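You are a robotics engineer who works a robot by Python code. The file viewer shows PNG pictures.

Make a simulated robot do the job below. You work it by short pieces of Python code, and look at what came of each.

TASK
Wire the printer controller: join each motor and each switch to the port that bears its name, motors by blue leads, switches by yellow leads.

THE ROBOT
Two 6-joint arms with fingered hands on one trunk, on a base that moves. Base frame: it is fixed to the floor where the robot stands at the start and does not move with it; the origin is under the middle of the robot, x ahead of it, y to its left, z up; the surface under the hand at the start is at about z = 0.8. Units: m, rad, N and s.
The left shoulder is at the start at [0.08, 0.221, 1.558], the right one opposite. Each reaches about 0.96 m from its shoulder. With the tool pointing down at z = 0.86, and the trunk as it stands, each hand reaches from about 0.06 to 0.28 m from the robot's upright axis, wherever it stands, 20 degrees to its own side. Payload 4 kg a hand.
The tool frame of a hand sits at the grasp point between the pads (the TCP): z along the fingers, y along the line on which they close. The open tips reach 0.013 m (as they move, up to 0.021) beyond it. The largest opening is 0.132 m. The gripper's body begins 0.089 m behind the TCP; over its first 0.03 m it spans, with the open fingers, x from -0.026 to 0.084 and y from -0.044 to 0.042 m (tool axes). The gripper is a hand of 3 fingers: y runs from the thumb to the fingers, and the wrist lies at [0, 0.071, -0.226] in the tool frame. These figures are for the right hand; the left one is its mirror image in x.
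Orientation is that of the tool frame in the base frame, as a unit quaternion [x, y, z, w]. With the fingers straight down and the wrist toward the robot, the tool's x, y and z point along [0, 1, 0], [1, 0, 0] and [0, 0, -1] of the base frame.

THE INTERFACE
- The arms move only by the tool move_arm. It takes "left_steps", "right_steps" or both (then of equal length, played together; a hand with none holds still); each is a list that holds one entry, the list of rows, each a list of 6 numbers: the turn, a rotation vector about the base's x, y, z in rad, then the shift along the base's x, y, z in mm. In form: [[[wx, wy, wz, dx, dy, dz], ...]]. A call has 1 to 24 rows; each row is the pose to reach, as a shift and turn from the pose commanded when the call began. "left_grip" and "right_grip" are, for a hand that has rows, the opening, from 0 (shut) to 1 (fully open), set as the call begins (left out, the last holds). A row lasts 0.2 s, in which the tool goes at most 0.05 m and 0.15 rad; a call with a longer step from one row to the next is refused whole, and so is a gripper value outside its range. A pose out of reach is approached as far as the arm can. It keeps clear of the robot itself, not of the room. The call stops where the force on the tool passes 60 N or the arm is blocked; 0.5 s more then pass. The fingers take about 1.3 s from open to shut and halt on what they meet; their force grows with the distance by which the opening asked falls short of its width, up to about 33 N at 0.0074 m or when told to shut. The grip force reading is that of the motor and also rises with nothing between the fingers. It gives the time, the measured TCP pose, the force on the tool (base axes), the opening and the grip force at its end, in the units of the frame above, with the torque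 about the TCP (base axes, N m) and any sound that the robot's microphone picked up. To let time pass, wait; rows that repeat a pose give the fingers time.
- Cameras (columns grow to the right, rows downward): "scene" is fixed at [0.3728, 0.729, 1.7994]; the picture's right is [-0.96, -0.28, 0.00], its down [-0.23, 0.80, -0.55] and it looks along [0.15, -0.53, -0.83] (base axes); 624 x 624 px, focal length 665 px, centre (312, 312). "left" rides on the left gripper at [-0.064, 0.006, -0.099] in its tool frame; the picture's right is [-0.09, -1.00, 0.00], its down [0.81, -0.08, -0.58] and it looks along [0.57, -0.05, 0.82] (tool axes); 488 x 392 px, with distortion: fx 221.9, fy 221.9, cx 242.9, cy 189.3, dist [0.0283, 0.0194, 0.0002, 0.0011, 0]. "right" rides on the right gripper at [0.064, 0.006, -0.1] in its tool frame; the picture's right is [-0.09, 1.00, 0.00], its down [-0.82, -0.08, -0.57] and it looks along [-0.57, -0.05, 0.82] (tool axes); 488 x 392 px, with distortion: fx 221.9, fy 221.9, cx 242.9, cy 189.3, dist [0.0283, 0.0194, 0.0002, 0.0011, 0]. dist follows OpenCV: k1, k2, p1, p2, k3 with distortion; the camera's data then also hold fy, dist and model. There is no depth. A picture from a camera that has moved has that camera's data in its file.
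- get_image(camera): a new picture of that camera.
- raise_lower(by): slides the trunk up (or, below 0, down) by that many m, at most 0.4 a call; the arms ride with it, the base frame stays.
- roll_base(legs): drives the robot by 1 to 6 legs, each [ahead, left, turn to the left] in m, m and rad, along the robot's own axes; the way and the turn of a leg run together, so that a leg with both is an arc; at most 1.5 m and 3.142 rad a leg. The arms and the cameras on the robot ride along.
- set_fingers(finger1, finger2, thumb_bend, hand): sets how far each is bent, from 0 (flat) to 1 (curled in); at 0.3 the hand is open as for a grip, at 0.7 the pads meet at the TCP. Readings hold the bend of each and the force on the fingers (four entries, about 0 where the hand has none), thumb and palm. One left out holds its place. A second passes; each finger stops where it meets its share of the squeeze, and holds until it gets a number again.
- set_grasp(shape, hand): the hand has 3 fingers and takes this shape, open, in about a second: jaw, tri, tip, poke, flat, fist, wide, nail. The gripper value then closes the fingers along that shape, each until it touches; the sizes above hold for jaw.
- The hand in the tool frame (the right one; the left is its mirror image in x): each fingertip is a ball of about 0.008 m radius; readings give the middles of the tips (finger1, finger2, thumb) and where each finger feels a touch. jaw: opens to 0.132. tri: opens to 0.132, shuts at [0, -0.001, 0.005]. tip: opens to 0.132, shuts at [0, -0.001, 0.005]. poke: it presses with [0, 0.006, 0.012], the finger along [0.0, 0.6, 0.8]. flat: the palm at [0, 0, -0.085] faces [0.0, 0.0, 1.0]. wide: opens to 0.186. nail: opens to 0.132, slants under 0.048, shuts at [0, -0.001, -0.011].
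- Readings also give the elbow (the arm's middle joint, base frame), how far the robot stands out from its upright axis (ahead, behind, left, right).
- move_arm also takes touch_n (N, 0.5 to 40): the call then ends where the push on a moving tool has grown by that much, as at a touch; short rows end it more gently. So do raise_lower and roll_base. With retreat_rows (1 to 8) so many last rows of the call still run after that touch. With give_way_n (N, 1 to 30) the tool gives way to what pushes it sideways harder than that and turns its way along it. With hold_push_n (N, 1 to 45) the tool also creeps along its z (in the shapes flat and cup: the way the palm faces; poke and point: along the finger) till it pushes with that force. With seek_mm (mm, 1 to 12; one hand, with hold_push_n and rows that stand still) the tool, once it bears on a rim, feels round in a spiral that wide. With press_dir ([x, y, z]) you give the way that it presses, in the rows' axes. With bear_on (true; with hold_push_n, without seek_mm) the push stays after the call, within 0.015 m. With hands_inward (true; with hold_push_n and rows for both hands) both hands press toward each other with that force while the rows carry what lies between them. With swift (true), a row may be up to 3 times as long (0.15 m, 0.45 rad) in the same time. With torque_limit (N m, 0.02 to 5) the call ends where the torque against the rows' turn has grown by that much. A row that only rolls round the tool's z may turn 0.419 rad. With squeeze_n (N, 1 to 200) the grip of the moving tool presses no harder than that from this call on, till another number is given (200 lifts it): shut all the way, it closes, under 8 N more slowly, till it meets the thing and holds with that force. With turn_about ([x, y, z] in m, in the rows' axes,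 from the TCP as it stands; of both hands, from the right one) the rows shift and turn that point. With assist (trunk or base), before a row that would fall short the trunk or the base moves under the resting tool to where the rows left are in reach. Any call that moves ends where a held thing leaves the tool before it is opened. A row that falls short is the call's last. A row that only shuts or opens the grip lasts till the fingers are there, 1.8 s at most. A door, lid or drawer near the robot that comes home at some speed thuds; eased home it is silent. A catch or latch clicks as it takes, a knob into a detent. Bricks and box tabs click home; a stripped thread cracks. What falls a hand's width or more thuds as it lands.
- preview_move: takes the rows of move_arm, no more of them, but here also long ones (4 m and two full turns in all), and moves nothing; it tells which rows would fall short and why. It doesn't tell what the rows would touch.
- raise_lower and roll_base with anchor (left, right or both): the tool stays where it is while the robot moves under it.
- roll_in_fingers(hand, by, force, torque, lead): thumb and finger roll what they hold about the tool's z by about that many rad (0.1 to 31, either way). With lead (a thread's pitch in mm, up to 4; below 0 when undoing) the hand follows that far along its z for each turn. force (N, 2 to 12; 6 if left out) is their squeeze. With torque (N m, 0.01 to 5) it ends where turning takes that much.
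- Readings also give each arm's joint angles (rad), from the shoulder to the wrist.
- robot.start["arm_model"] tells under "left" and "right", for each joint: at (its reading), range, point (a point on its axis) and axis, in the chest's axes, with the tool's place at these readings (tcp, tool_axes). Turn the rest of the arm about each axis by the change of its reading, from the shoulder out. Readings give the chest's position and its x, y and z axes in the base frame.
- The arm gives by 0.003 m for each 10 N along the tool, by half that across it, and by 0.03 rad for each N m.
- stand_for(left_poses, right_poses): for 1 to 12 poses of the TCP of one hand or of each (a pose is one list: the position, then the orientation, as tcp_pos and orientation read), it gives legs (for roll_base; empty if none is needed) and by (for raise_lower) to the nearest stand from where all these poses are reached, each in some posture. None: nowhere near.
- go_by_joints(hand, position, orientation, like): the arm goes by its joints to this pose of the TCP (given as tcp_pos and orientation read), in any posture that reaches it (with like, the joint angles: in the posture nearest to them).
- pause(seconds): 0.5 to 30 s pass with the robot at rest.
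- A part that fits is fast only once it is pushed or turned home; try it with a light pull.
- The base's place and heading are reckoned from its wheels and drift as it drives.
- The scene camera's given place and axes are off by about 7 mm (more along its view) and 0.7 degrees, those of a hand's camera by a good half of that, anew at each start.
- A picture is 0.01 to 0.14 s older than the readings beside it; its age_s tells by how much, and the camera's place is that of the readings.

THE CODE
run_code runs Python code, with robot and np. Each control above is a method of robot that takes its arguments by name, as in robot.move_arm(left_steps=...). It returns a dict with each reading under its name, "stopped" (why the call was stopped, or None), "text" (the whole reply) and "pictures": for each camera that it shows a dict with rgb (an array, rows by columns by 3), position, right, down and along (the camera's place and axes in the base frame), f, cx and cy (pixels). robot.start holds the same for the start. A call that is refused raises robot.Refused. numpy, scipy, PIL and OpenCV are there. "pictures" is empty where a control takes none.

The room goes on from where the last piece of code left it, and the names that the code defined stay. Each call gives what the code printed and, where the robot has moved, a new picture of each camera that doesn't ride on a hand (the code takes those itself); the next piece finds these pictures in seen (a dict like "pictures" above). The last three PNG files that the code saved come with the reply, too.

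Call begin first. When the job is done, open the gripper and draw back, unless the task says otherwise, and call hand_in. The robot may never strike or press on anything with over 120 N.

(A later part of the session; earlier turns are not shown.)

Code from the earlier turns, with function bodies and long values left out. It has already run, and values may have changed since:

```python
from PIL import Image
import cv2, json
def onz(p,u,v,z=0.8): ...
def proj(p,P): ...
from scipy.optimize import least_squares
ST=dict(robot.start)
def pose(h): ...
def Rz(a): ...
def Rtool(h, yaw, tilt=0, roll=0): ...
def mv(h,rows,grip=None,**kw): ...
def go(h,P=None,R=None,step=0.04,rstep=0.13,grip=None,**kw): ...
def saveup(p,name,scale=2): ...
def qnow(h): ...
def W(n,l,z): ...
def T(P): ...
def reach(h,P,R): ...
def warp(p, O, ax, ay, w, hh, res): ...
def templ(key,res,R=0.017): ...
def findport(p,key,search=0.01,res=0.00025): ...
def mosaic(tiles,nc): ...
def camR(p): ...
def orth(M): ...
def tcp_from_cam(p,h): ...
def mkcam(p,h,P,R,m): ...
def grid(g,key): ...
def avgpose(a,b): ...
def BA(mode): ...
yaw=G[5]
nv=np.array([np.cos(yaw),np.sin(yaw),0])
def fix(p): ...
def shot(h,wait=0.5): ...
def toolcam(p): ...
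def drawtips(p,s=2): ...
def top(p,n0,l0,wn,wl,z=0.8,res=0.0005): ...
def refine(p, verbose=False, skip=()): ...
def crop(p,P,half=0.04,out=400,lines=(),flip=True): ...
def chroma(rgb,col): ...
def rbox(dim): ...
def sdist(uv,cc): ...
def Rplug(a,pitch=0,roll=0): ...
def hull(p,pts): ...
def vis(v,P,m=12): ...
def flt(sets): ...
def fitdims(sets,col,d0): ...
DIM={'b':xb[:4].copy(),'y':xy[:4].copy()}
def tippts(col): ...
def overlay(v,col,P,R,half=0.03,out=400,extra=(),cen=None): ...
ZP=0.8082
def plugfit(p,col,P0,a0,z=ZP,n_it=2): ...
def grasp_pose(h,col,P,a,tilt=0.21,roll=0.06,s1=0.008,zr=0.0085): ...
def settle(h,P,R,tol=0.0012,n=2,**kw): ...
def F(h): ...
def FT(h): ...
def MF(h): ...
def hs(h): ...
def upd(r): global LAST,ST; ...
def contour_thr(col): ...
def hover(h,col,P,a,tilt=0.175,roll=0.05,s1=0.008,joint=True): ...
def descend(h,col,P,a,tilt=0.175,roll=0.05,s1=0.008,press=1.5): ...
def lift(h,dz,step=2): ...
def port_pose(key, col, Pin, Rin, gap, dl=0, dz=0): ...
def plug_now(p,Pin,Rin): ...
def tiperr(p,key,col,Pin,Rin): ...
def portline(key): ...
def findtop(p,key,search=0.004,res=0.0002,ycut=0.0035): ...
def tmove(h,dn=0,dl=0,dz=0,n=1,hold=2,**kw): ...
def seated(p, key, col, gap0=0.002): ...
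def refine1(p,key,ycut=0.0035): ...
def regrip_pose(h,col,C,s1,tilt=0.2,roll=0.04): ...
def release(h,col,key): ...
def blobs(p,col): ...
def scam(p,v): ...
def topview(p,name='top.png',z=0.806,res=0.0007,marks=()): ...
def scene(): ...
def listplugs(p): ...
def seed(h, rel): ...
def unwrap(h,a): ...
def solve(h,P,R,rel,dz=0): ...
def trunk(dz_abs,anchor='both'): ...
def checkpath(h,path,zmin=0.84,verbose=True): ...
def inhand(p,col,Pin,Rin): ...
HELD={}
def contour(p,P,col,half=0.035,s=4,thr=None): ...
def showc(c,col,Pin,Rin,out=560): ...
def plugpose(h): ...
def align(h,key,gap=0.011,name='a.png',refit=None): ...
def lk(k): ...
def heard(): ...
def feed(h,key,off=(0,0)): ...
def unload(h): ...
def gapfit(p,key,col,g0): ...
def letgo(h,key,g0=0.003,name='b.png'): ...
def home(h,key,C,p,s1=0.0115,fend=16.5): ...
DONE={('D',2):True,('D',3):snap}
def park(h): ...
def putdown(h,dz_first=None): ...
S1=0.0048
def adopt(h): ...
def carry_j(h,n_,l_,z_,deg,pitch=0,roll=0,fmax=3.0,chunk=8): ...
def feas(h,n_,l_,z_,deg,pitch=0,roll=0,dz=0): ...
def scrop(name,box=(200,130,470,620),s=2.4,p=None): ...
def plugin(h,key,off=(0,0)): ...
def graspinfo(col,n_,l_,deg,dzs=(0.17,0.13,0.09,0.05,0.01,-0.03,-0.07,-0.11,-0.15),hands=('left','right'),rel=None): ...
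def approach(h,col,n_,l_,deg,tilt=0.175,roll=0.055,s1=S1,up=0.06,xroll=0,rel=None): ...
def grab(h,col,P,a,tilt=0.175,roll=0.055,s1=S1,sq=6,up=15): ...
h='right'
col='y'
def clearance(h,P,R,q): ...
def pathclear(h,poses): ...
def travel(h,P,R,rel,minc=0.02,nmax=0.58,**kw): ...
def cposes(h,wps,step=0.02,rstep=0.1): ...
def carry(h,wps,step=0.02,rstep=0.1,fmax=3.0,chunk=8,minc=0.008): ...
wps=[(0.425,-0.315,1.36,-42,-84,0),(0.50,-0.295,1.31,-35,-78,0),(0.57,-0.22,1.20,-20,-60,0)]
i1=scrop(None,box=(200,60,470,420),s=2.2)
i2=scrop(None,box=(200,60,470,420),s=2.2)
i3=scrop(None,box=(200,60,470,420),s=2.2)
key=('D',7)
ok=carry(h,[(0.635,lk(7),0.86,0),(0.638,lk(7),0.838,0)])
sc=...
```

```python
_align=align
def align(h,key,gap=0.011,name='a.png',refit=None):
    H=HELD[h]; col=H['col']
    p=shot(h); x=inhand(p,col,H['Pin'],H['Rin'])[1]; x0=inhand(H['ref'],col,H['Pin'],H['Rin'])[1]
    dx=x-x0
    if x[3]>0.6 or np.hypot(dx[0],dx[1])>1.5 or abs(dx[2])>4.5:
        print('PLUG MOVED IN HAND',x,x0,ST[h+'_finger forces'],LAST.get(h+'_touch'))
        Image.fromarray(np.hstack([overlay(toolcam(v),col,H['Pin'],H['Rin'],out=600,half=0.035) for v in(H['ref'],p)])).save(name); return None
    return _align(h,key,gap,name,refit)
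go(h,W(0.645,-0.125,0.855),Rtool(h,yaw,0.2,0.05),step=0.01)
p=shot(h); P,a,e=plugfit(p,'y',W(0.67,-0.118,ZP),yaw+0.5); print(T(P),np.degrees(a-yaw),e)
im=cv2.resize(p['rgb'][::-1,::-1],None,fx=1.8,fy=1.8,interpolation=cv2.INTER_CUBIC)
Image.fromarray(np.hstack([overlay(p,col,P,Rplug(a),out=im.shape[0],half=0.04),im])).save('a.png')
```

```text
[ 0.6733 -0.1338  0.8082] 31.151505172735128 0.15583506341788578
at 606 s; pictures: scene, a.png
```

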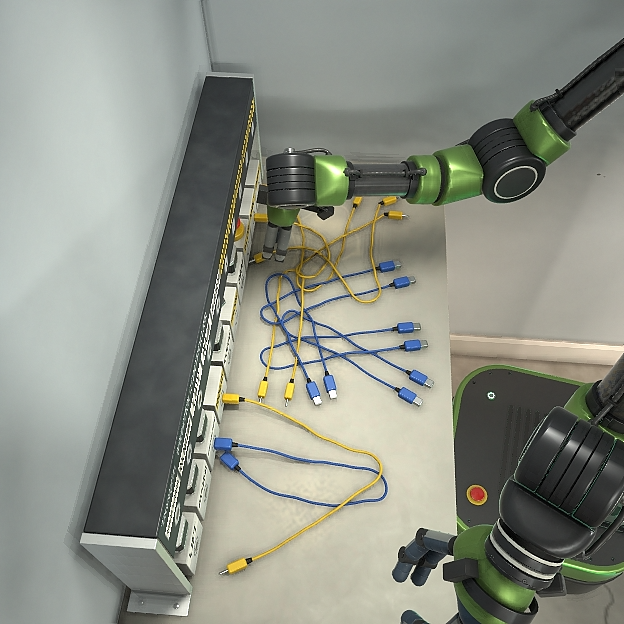

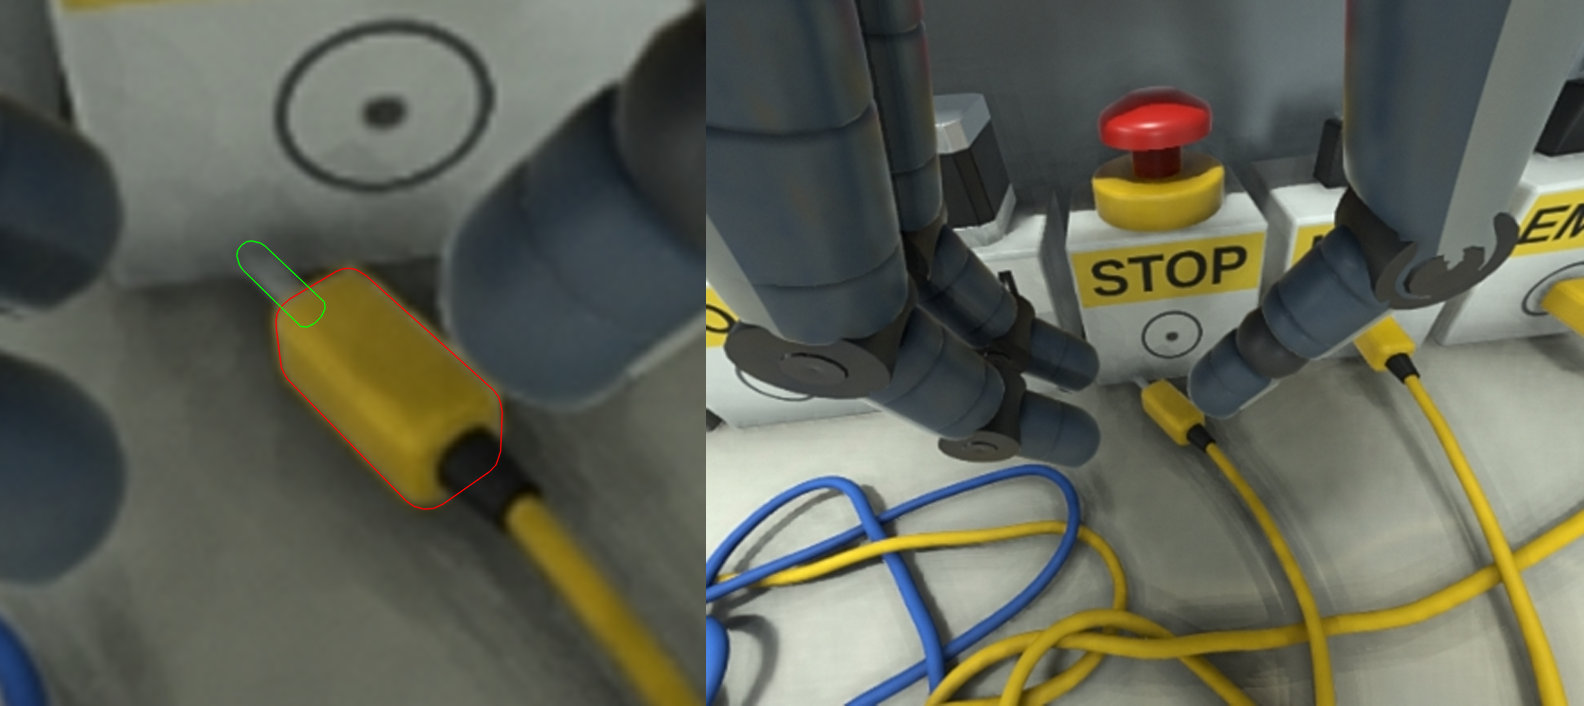

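```python
def rough(h,col,P,ahand,tilt=0.2,roll=0.055,opening=0.018,sq=5):
    Pg,Rg=grasp_pose(h,col,P,ahand,tilt,roll,S1); q,ok,m=solve(h,Pg,Rg,unwrap(h,ahand)); c=clearance(h,Pg,Rg,q); print('rough',ok,round(m,2),c); assert ok and c[0]>0.002
    go(h,Pg+[0,0,0.025],Rg,step=0.01,grip=(DIM[col][1]+opening)/0.132); go(h,Pg+[0,0,0.014],Rg,step=0.005)
    for i in range(22):
        mv(h,[[0,0,0,0,0,-1.5 if i<7 else -0.7]]*2)
        if sum(ST[h+'_finger forces'])>0.9: break
    print('down: z-err',round((pose(h)[0][2]-Pg[2])*1000,1),ST[h+'_finger forces'],LAST.get(h+'_touch'))
    mv(h,[[0,0,0,0,0,0.5]]*2); mv(h,[[0]*6]*10,grip=0,squeeze_n=sq); print(ST[h+'_width'],ST[h+'_finger forces'])
rough(h,'y',P-nv*0.004,yaw+0.17)
tmove(h,0,0,1.5); tmove(h,-24,-2,0,n=6); print(ST[h+'_finger forces'])
p=shot(h); saveup(p,'b.png')
tmove(h,0,0,-1); mv(h,[[0]*6]*5,grip=0.024/0.132); lift(h,20,5)
p=shot(h); P,a,e=plugfit(p,'y',P-nv*0.026,yaw+0.2); print(T(P),np.degrees(a-yaw),e)
im=cv2.resize(p['rgb'][::-1,::-1],None,fx=1.8,fy=1.8,interpolation=cv2.INTER_CUBIC)
Image.fromarray(np.hstack([overlay(p,col,P,Rplug(a),out=im.shape[0],half=0.04),im])).save('a.png')
```

```text
rough True 0.5 (np.float64(0.012717849340970986), 'panel')
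down: z-err 1.0 [0.1, 0.0, 0.0, 0.1, 1.3, 0.1] [None, None, [0.0051, -0.0257, 0.0145]]
0.0099 [2.2, 3.6, 0.1, 0.0, 5.0, 0.1]
[2.0, 2.9, 0.0, 0.0, 5.2, 0.1]
[ 0.6566 -0.1407  0.8082] 4.384014943945159 0.23717077075706072
at 625 s; pictures: scene, b.png, a.png
```

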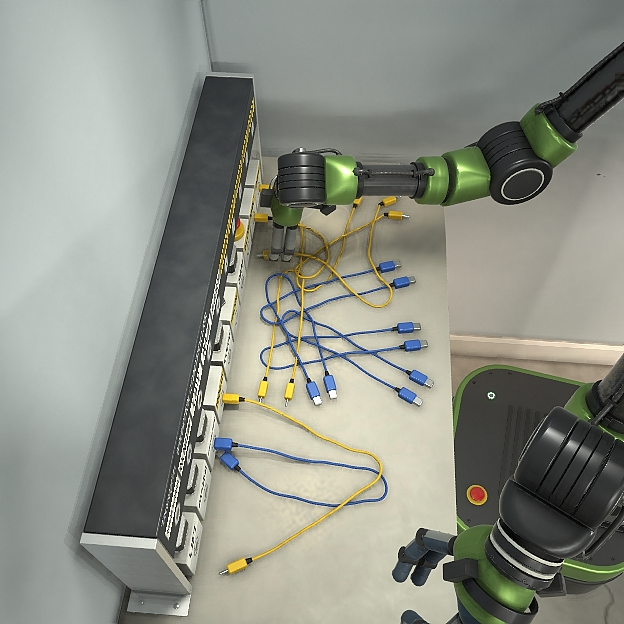

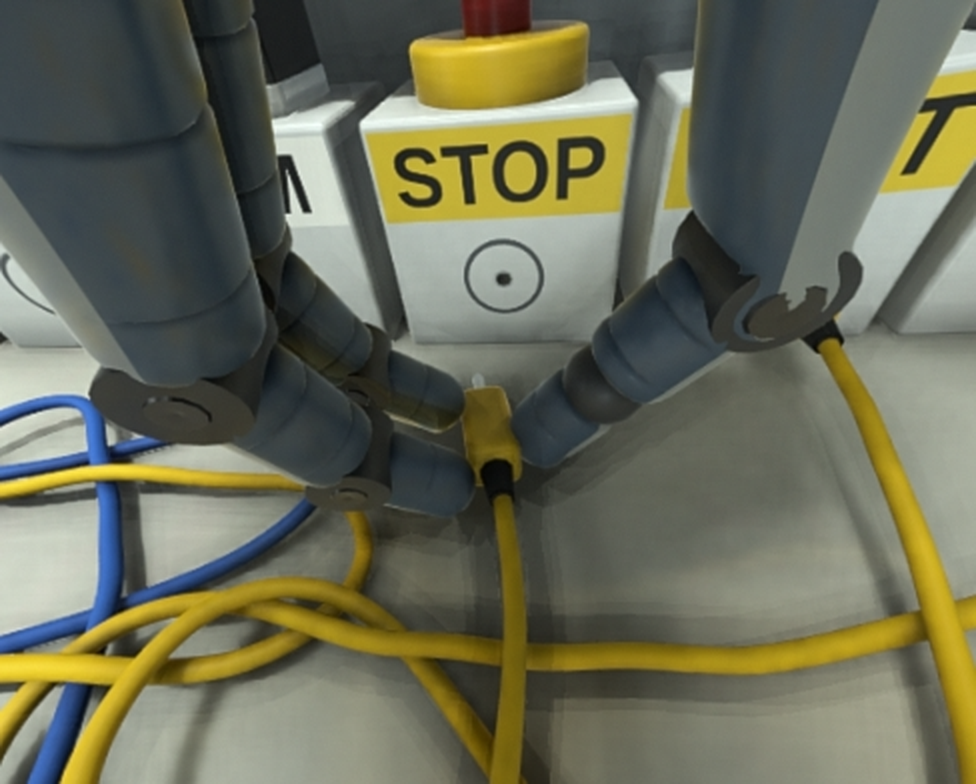

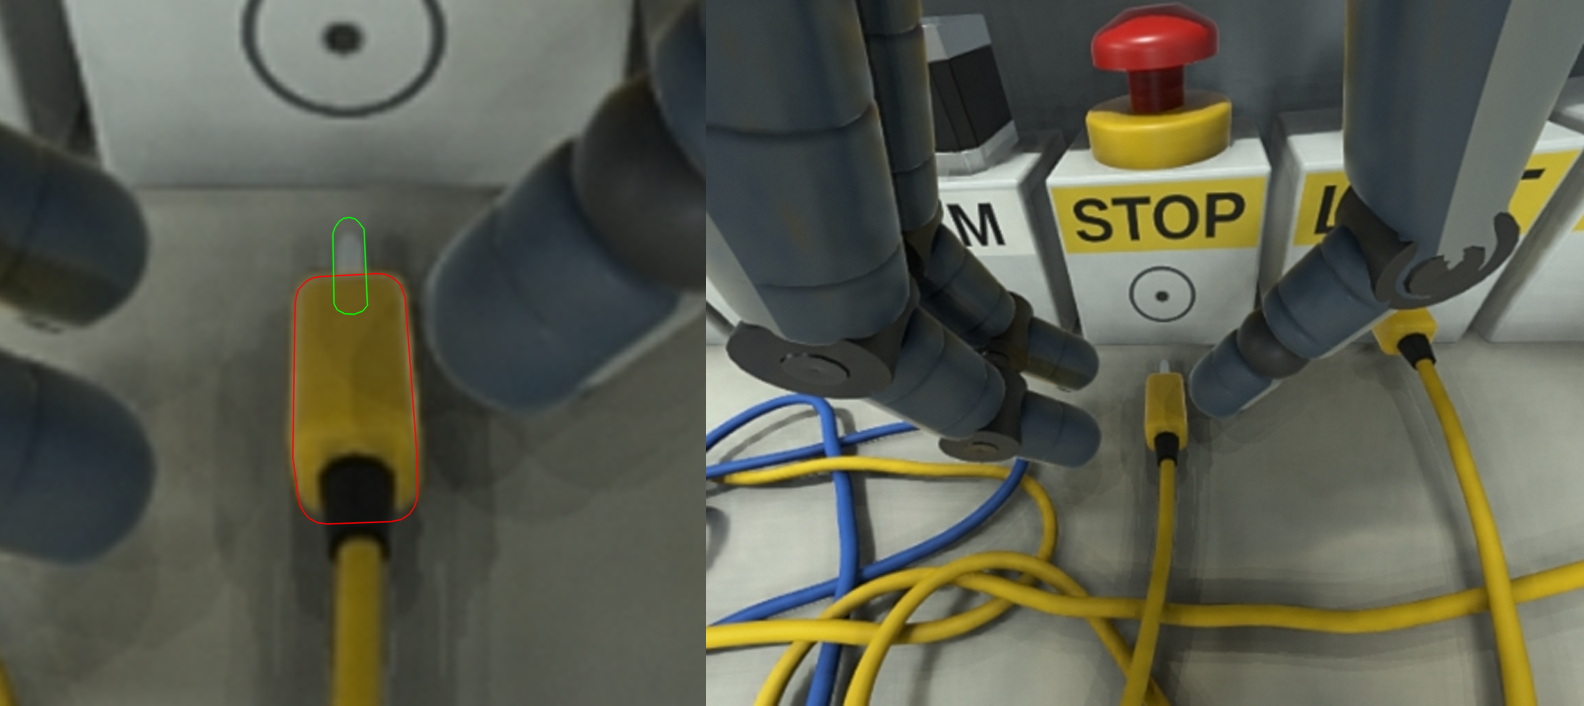

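```python
def plugfit4(p,col,P0,a0):
    pts0=rbox(DIM[col]); x=np.array([P0[0],P0[1],a0,0.05])
    def mk(x): return np.array([x[0],x[1],ZP+0.012*abs(np.sin(x[3]))]),Rplug(x[2],x[3])
    for it in range(2):
        cc=contour(p,mk(x)[0],col)
        def f(x):
            C,R=mk(x); return sdist(proj(p,pts0@R.T+C),cc)
        for fs,ls in[(1,'soft_l1'),(0.3,'cauchy')]:
            s=least_squares(f,x,x_scale=[1e-3,1e-3,0.05,0.05],loss=ls,f_scale=fs); x=s.x
    return mk(x),np.degrees(x[3]),np.median(abs(s.fun))
def inhand4(p,col,Pin,Rin):
    c=toolcam(p); cc=contour(c,Pin,col); pts0=rbox(DIM[col])
    def mk(x): return Pin+Rin@[x[0],x[1],0],Rin@Rplug(x[2],x[3])
    def f(x):
        C,R=mk(x); return sdist(proj(c,pts0@R.T+C),cc)
    x=np.zeros(4)
    for fs,ls in[(0.6,'soft_l1'),(0.3,'cauchy')]:
        s=least_squares(f,x,x_scale=[1e-3,1e-3,0.05,0.05],loss=ls,f_scale=fs); x=s.x
    return mk(x),np.r_[x[:2]*1000,np.degrees(x[2:]),np.median(abs(s.fun))]
print('flat ref',inhand4(HELD['right']['ref'],'y',HELD['right']['Pin'],HELD['right']['Rin'])[1],inhand4(HELD['left']['ref'],'y',HELD['left']['Pin'],HELD['left']['Rin'])[1])
p=shot(h,2)
(C,Rp),pt,e=plugfit4(p,'y',P,a); print(T(C),pt,e)
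Image.fromarray(overlay(p,'y',C,Rp,out=700,half=0.04)).save('a.png')
```

```text
flat ref [-0.4274  3.8374 19.0682  3.4222  0.3123] [-0.137  -0.2809 -1.6379 -1.3181  0.2477]
[ 0.656  -0.1408  0.8105] 10.951421353216055 0.12184070107132072
at 627 s; pictures: scene, a.png
```

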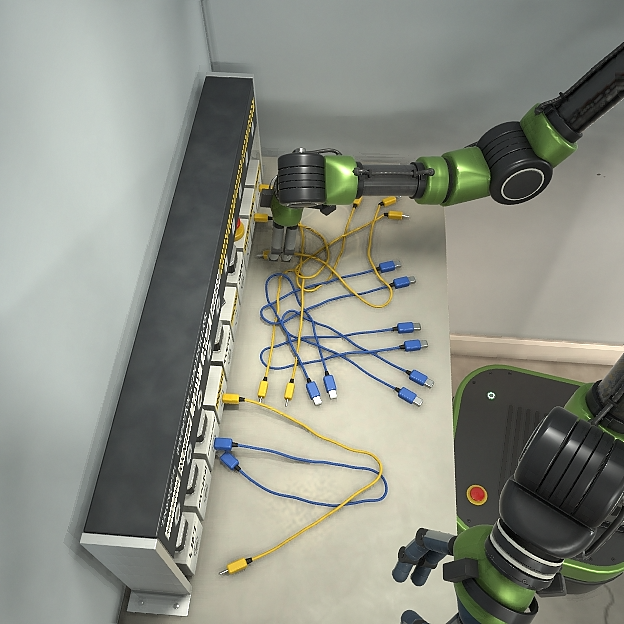

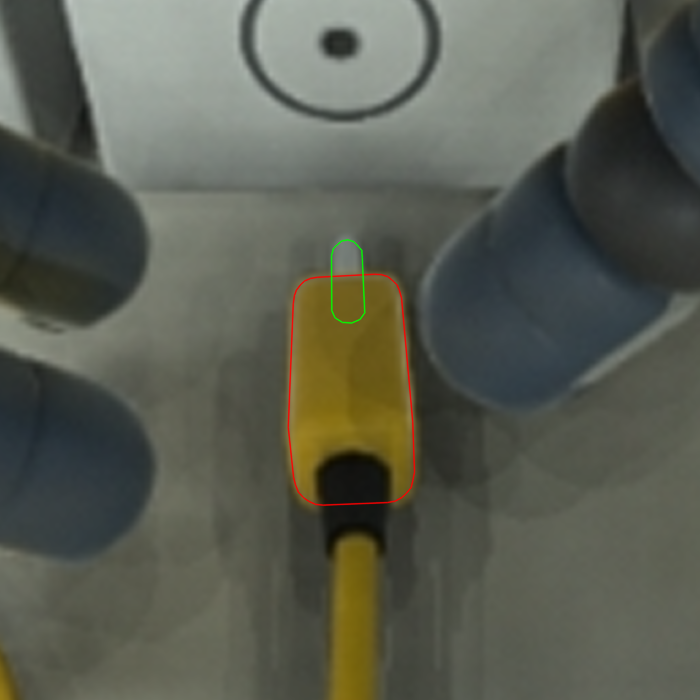

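```python
def grab(h,col,P,a,tilt=0.175,roll=0.055,s1=S1,sq=None,up=15):
    if sq is None: sq=8 if col=='y' else 6
    P=np.array([P[0],P[1],ZP])
    Pg,Rg=grasp_pose(h,col,P,a,tilt,roll,s1); q,ok,m=solve(h,Pg,Rg,unwrap(h,a)); c=clearance(h,Pg,Rg,qnow(h) if not ok else q); assert c[0]>0.003,c
    descend(h,col,P,a,tilt,roll,s1,press=1.2)
    def meas(P,a):
        pa=shot(h); (C,Rp),pt,e=plugfit4(pa,col,P,a)
        if pt<3.5:
            C,a2,e=plugfit(pa,col,P,a); Rp=Rplug(a2)
        a2=np.arctan2(Rp[1,0],Rp[0,0]); Pa_,Ra_=pa['tcp']
        return pa,np.array([C[0],C[1],ZP]),a2,Ra_.T@(C-Pa_),Ra_.T@Rp,pt,e
    pa,P2,a2,Pin,Rin,pt,e=meas(P,a); Pa_=pa['tcp'][0]
    Pg,Rg=grasp_pose(h,col,P2,a2,tilt,roll,s1); d=Rplug(a2).T@(Pg-Pa_)*1000; da=(a2-a+np.pi)%(2*np.pi)-np.pi
    print('Pin',Pin*1000,'off',d,'dyaw',round(np.degrees(da),1),'pitch',round(pt,1),round(e,2))
    if np.hypot(d[0],d[1])>=4 or abs(d[2])>2.5 or abs(da)>0.1:
        print('NOT GRIPPED'); lift(h,15,5); Image.fromarray(overlay(toolcam(pa),col,Pin,Rin,out=700,half=0.045)).save('b.png'); return False
    if np.hypot(d[0],d[1])>1.2:
        dd=(Pg-Pa_)*1000; mv(h,[[0,0,0,0,0,1.2],[0,0,0,dd[0],dd[1],1.2],[0,0,0,dd[0],dd[1],1.2],[0,0,0,dd[0],dd[1],0],[0,0,0,dd[0],dd[1],0]])
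    upd(robot.pause(seconds=0.5)); ff=ST[h+'_finger forces']
    if sum(ff)>3.2 or ff[0]>1.2: mv(h,[[0,0,0,0,0,0.5]]*3)
    pa,P2,a2,Pin,Rin,pt,e=meas(P2,a2); print('Pin',Pin*1000,'pitch',round(pt,1),ST[h+'_finger forces'])
    mv(h,[[0]*6]*8,grip=0,squeeze_n=sq); pb=shot(h)
    lift(h,up); pc=shot(h,1.0); print(ST[h+'_width'],ST[h+'_finger forces'],LAST.get(h+'_touch'))
    print('moved in hand',inhand4(pc,col,Pin,Rin)[1])
    HELD[h]=dict(col=col,Pin=Pin,Rin=Rin,ref=pc)
    Image.fromarray(np.hstack([overlay(toolcam(x),col,Pin,Rin,out=560,half=0.033) for x in(pa,pb,pc)])).save('b.png')
    return True
a=np.arctan2(Rp[1,0],Rp[0,0])
mv(h,[[0]*6]*3,grip=0.0195/0.132)
grab(h,'y',C,a,tilt=0.13)
```

```text
down: z-err 0.6 [0.0, 0.0, 0.0, 0.0, 1.8, 0.0] [None, None, [0.0046, -0.0206, 0.015]]
Pin [-3.6043 -1.4975  7.745 ] off [ 1.2931 -0.2261 -0.6716] dyaw -0.7 pitch 5.1 0.19
Pin [-2.7342 -1.3006  7.4888] pitch 5.7 [0.0, 0.1, 0.0, 0.1, 1.8, 0.1]
0.0105 [3.3, 4.1, 0.1, 0.1, 7.6, 0.1] [[0.0094, 0.0078, 0.0048], [-0.0106, 0.0066, 0.0052], [-0.0014, -0.0077, 0.0034]]
moved in hand [ 1.509   0.5056 -4.0463  0.6079  0.1331]
at 640 s; pictures: scene, b.png
```

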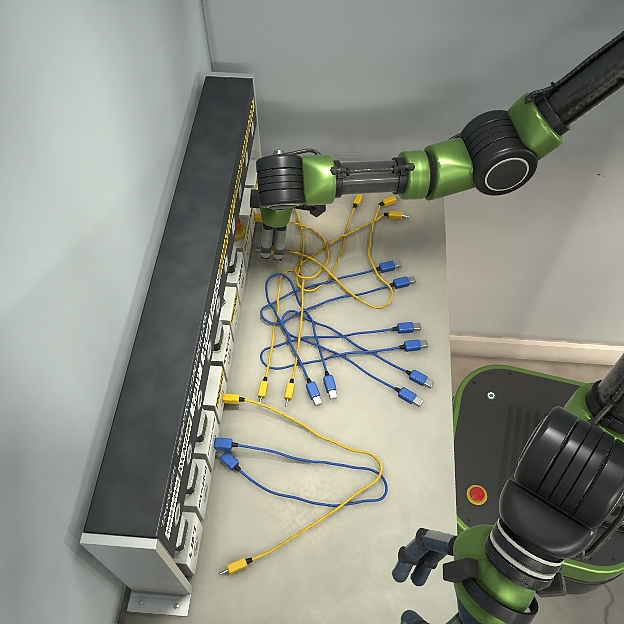

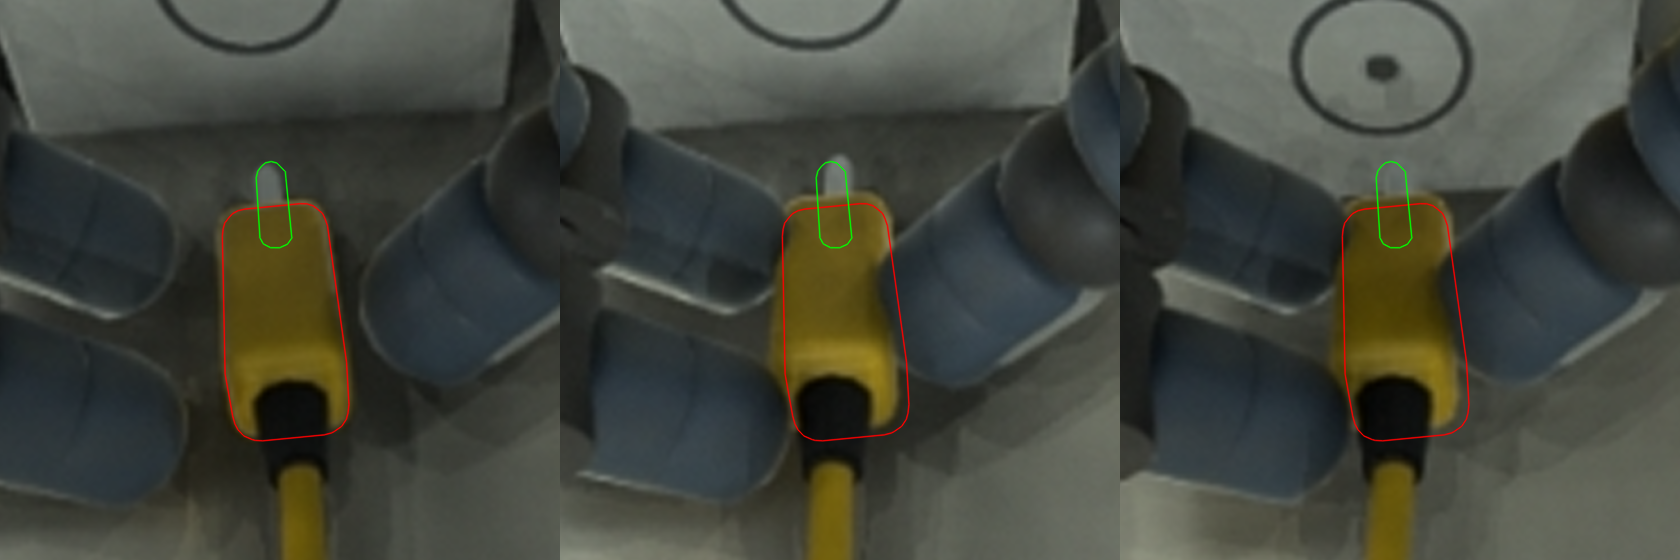

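```python
adopt(h)
ok=carry(h,[(0.648,lk(7),0.828,0)],minc=0.004)
p=align(h,key)
if p is not None: print(inhand4(p,'y',HELD[h]['Pin'],HELD[h]['Rin'])[1])
```

```text
carried; joint margin 0.37, clearance 0.028 panel, max force 0.9
in-hand fit [ 0.1  -0.27  1.12  0.12] at pick [ 0.02 -0.   -0.04  0.12]
tip [-10.2642   1.511    1.4098] [ 1.291  -0.1281 -0.3774] 0.8297297 [0.0002 0.0001 0.0003]
[ 0.169  -0.0059  0.0579  1.0141  0.1191]
at 645 s; pictures: scene, a.png
```

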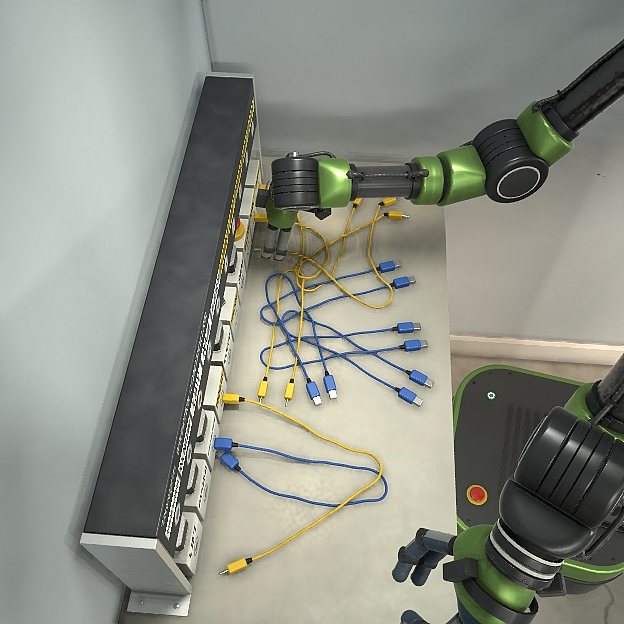

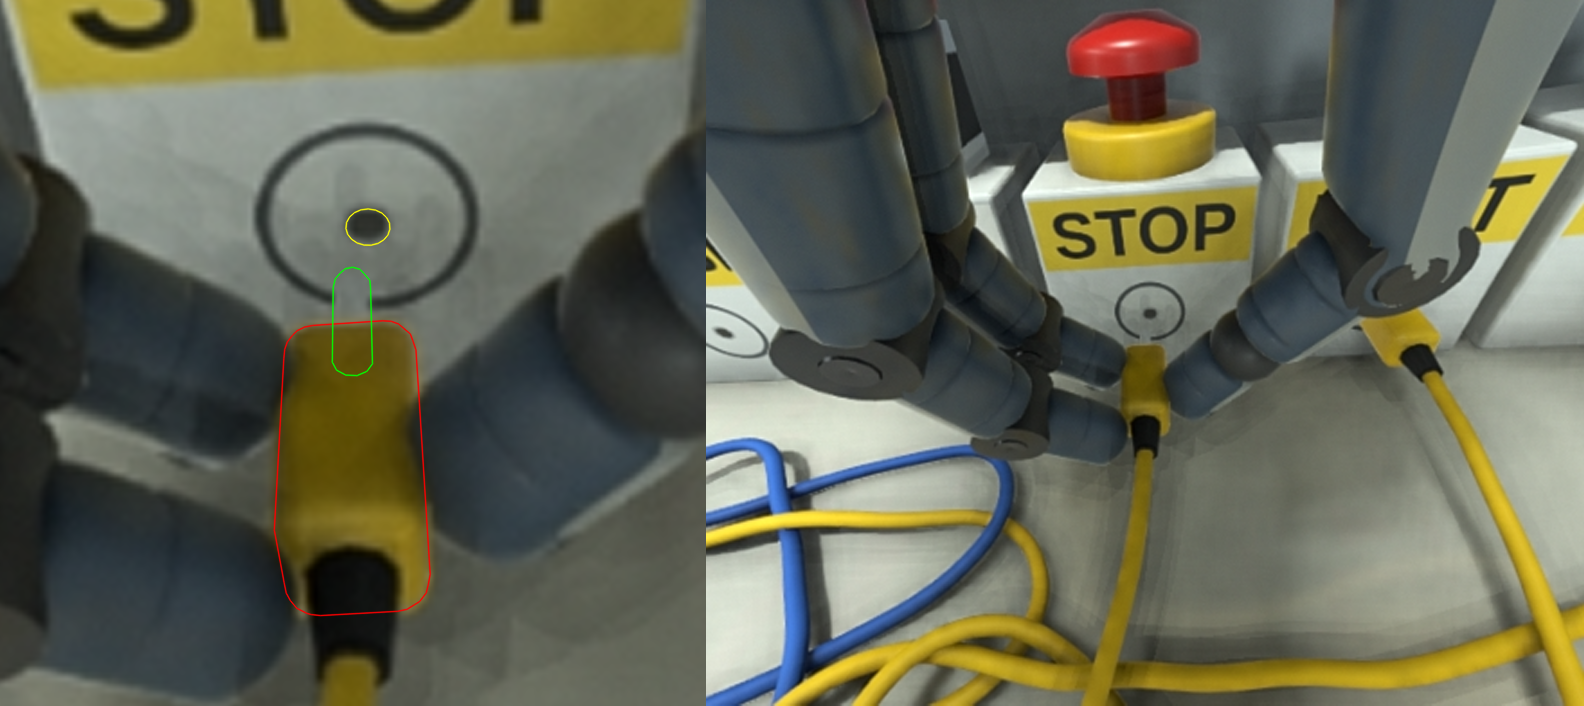

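```python
def plugin(h,key,off=(0,0)):
    H=HELD[h]; col=H['col']
    res=feed(h,key,off)
    ff=ST[h+'_finger forces']
    if res=='blocked' or -T(MF(h))[0]<4.5 or min(ff[0],ff[1])<1:
        p=refine1(shot(h),key,-0.006); C,Rp=plug_now(p,H['Pin'],H['Rin']); Image.fromarray(overlay(p,col,C,Rp,out=700,half=0.035,extra=[portline(key)],cen=C+Rp[:,0]*0.015)).save('b.png')
        if res=='blocked': tmove(h,-10,n=3)
        print('NOT IN'); return False
    p=shot(h,0); x=inhand(p,col,H['Pin'],H['Rin'])[1]
    if x[3]>1.0 or x[0]<-7 or abs(x[2])>8:
        print('SLIPPED?',x); Image.fromarray(overlay(toolcam(p),col,H['Pin'],H['Rin'],out=700,half=0.035)).save('b.png'); return False
    return finish(h,key,res)
def finish(h,key,res=''):
    x,C,p,im1=letgo(h,key,0.005,None)
    if not(-0.002<x[0]<0.0085 and abs(x[1])<0.003):
        Image.fromarray(im1).save('b.png'); print('check by eye'); return False
    snap=home(h,key,C,p) or res=='snap'
    x,C,p,im2=letgo(h,key,0.001,None)
    Image.fromarray(np.hstack([im1,im2])).save('b.png')
    DONE[key]=snap; return snap
if plugin(h,key):
    go(h,W(0.60,lk(7),0.93),step=0.02); trunk(0.05); park(h)
    sc=scene(); topview(sc); listplugs(sc)
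```

```text
tip [-6.3 -0.4 -0.4] [-0.2  0.2  0.1] 0.77461934
tip [-6.   0.3 -0.3] 0.77026695
deep -1:0.0 0:-0.3 1:-0.1 2:0.1 3:-0.0 4:0.4 5:1.1 6:2.2 7:3.6 8:4.2 9:4.3 10:4.2 11:5.6(-1.6,0.9) 12:6.1 13:7.4 14:7.7(-1.0,1.3) 15:10.0(-1.5,0.8) 16:11.5 17:12.8(-1.3,0.8) 18:8.8 tcp n 0.6798 [3.9, 8.2, 0.1, 0.0, 7.9, 0.1]
gap,lat [2.4 0.3] 0.25 0.81402236
regrip corr [ 0.6 -0.3 -0.6]
[5.4, 7.4, 0.0, 0.0, 13.1, 0.0] [-0.   0.2 -0. ]
>>> heard: snap
snap 2.6 5.8 8.6 9.6 9.1* 9.4 10.8 11.0 13.8 15.7 18.3 tcp n 0.6768 [10.5, 10.4, 0.1, 0.1, 19.6, 0.0]
gap,lat [-0.1  0.4] 0.18 0.79583174
b [[0.436, -0.127], [0.41, -0.093], [0.401, 0.005], [0.389, 0.04], [0.38, 0.102], [0.527, 0.124], [0.554, 0.139], [0.398, 0.136], [0.687, 0.245], [0.673, 0.272]]
y [[0.688, -0.308], [0.499, -0.293], [0.436, -0.294], [0.424, -0.256], [0.688, -0.229], [0.688, -0.15], [0.603, -0.107], [0.637, 0.145], [0.593, 0.144], [0.688, 0.166], [0.639, 0.427]]
at 693 s; pictures: scene, b.png, top.png
```

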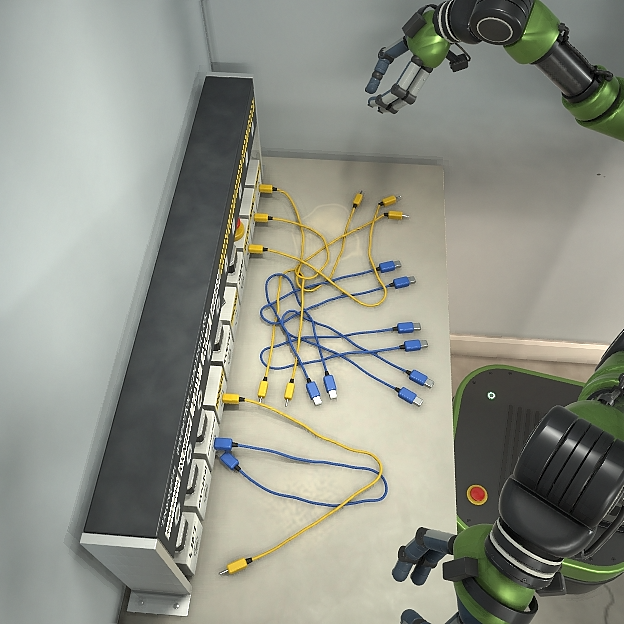

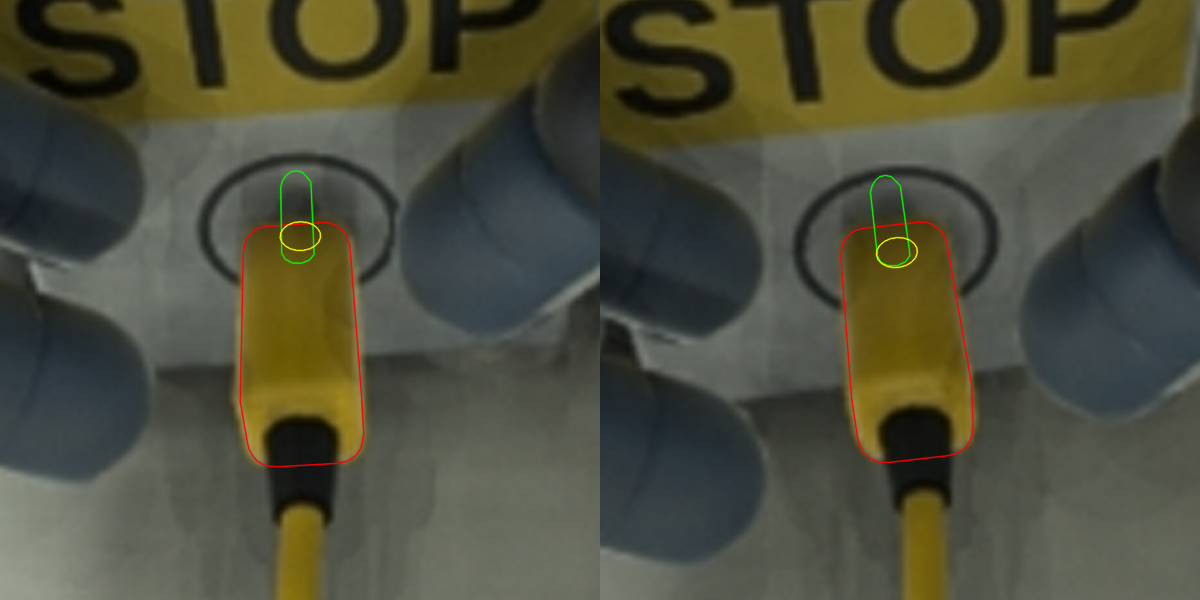

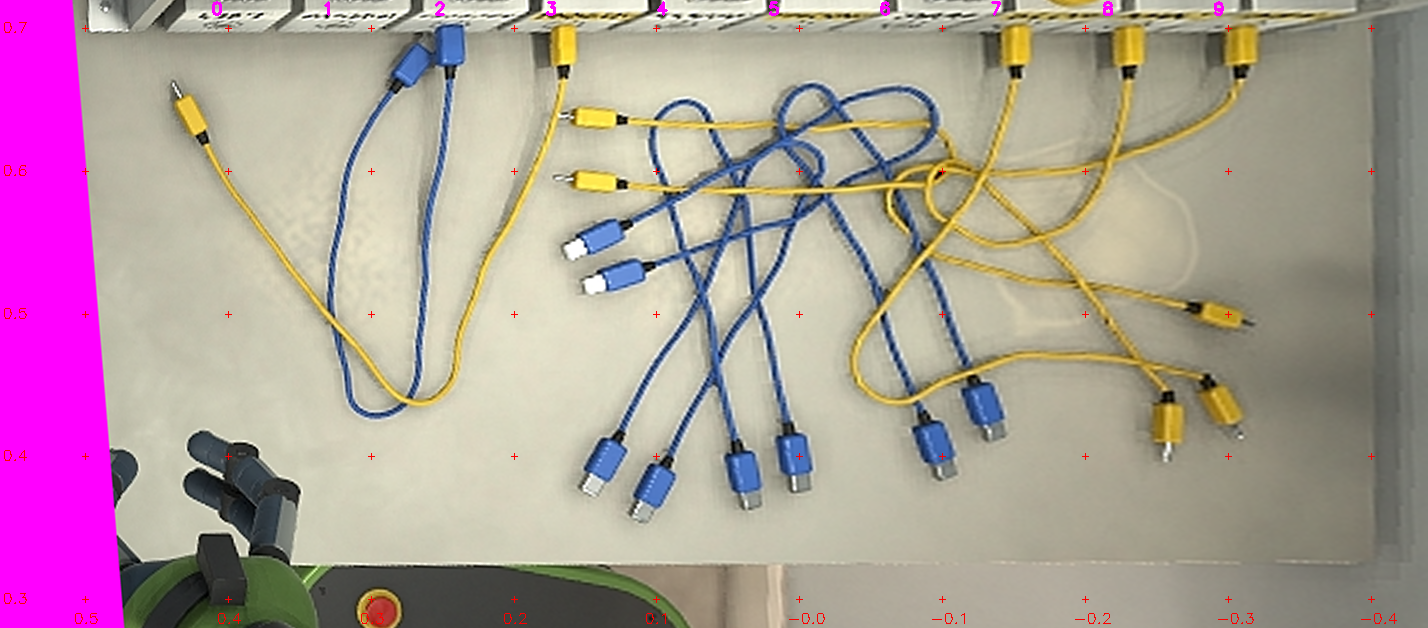

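```python
for x in[('y',.639,.427,25),('y',.39,.45,60),('y',.39,.45,100),('b',.48,.46,45),('b',.48,.46,70)]: graspinfo(*x,hands=('left',))
a=yaw+np.radians(25); Pg,Rg=grasp_pose('left','y',W(.639,.427,ZP),a,0.175,0.055,S1); q,ok,m=solve('left',Pg,Rg,np.radians(25)); print(ok,m,clearance('left',Pg,Rg,q))
```

```text
y 0.639 0.427 25 l: [0.09] 0.39/0.62 q7 -1.1; [0.05] 0.62/0.51 q7 -1.2; [0.01] 0.51/0.42 q7 -1.3; [-0.03] 0.42/0.33 q7 -1.4; [-0.07] 0.33/0.24 q7 -1.5; [-0.11] 0.24/0.16 q7 -1.5; [-0.15] 0.16/0.09 q7 -1.6;
y 0.39 0.45 60 l: [0.17] 0.57/0.46 q7 -0.8; [0.13] 0.46/0.36 q7 -0.9; [0.09] 0.36/0.27 q7 -1.0; [0.05] 0.27/0.17 q7 -1.0; [0.01] 0.17/0.08 q7 -1.1; [-0.03] 0.08/-- q7 -1.2;
y 0.39 0.45 100 l: [0.17] 0.30/0.16 q7 -0.3; [0.13] 0.16/0.04 q7 -0.3; [0.09] 0.04/-- q7 -0.4;
b 0.48 0.46 45 l: [0.17] 0.58/0.60 q7 -0.9; [0.13] 0.60/0.49 q7 -1.0; [0.09] 0.49/0.40 q7 -1.1; [0.05] 0.40/0.30 q7 -1.2; [0.01] 0.30/0.21 q7 -1.3; [-0.03] 0.21/0.12 q7 -1.3; [-0.07] 0.12/0.04 q7 -1.4; [-0.11] 0.04/-- q7 -1.5;
b 0.48 0.46 70 l: [0.17] 0.38/0.39 q7 -0.6; [0.13] 0.39/0.27 q7 -0.7; [0.09] 0.27/0.16 q7 -0.7; [0.05] 0.16/0.06 q7 -0.8; [0.01] 0.06/-- q7 -0.9;
True 0.620797696820351 (np.float64(0.010772172505965127), 'panel')
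at 693 s; pictures: none, as the robot has not moved
```

```python
h='left';col='y'
travel(h,W(0.57,0.42,0.90),Rtool(h,yaw+0.3,0.25),0.3)
P,a=approach(h,col,0.639,0.427,25,tilt=0.2)
if grab(h,col,P,a,tilt=0.2):
    adopt(h)
    ok=carry(h,[(0.60,0.44,0.84,30),(0.50,0.47,0.84,50),(0.385,0.465,0.835,70)])
    upd(robot.pause(seconds=3))
    if ok:
        C,a=putdown(h); go(h,pose(h)[0]+[0,0,0.04]); travel(h,W(0.42,0.50,1.08),Rtool('left',yaw,0.5),0)
        sc=scene(); topview(sc); listplugs(sc)
```

```text
plug [0.6397 0.4262 0.8082] 27.7 0.18
plug [0.6388 0.4257 0.8082] 27.7605624522102 0.22890395358606952
down: z-err -0.1 [0.5, 0.1, 0.1, 0.0, 1.6, 0.0] [[-0.0158, 0.0173, 0.0139], None, [-0.0054, -0.0196, 0.0139]]
Pin [ 3.2043 -2.2667  9.0282] off [1.484  1.0275 0.1401] dyaw 0.2 pitch 0.9 0.12
Pin [ 2.3753 -1.1641  9.3582] pitch 1.4 [0.1, 0.0, 0.1, 0.0, 2.1, 0.0]
0.0092 [2.4, 2.9, 0.1, 0.0, 5.4, 0.0] [[-0.0108, 0.0081, 0.0037], [0.0107, 0.0067, 0.0064], [0.0, -0.0056, 0.0055]]
moved in hand [ 0.2531 -1.0257  3.9053 -0.293   0.2077]
carried; joint margin 0.19, clearance 0.026 panel, max force 0.7
b [[0.436, -0.127], [0.41, -0.093], [0.401, 0.005], [0.389, 0.04], [0.38, 0.102], [0.527, 0.124], [0.554, 0.139], [0.398, 0.136], [0.687, 0.245], [0.673, 0.271]]
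y [[0.688, -0.308], [0.499, -0.293], [0.436, -0.294], [0.424, -0.256], [0.688, -0.229], [0.688, -0.15], [0.604, -0.106], [0.637, 0.145], [0.593, 0.144], [0.688, 0.166], [0.383, 0.456]]
at 733 s; pictures: scene, a.png, b.png, top.png
```

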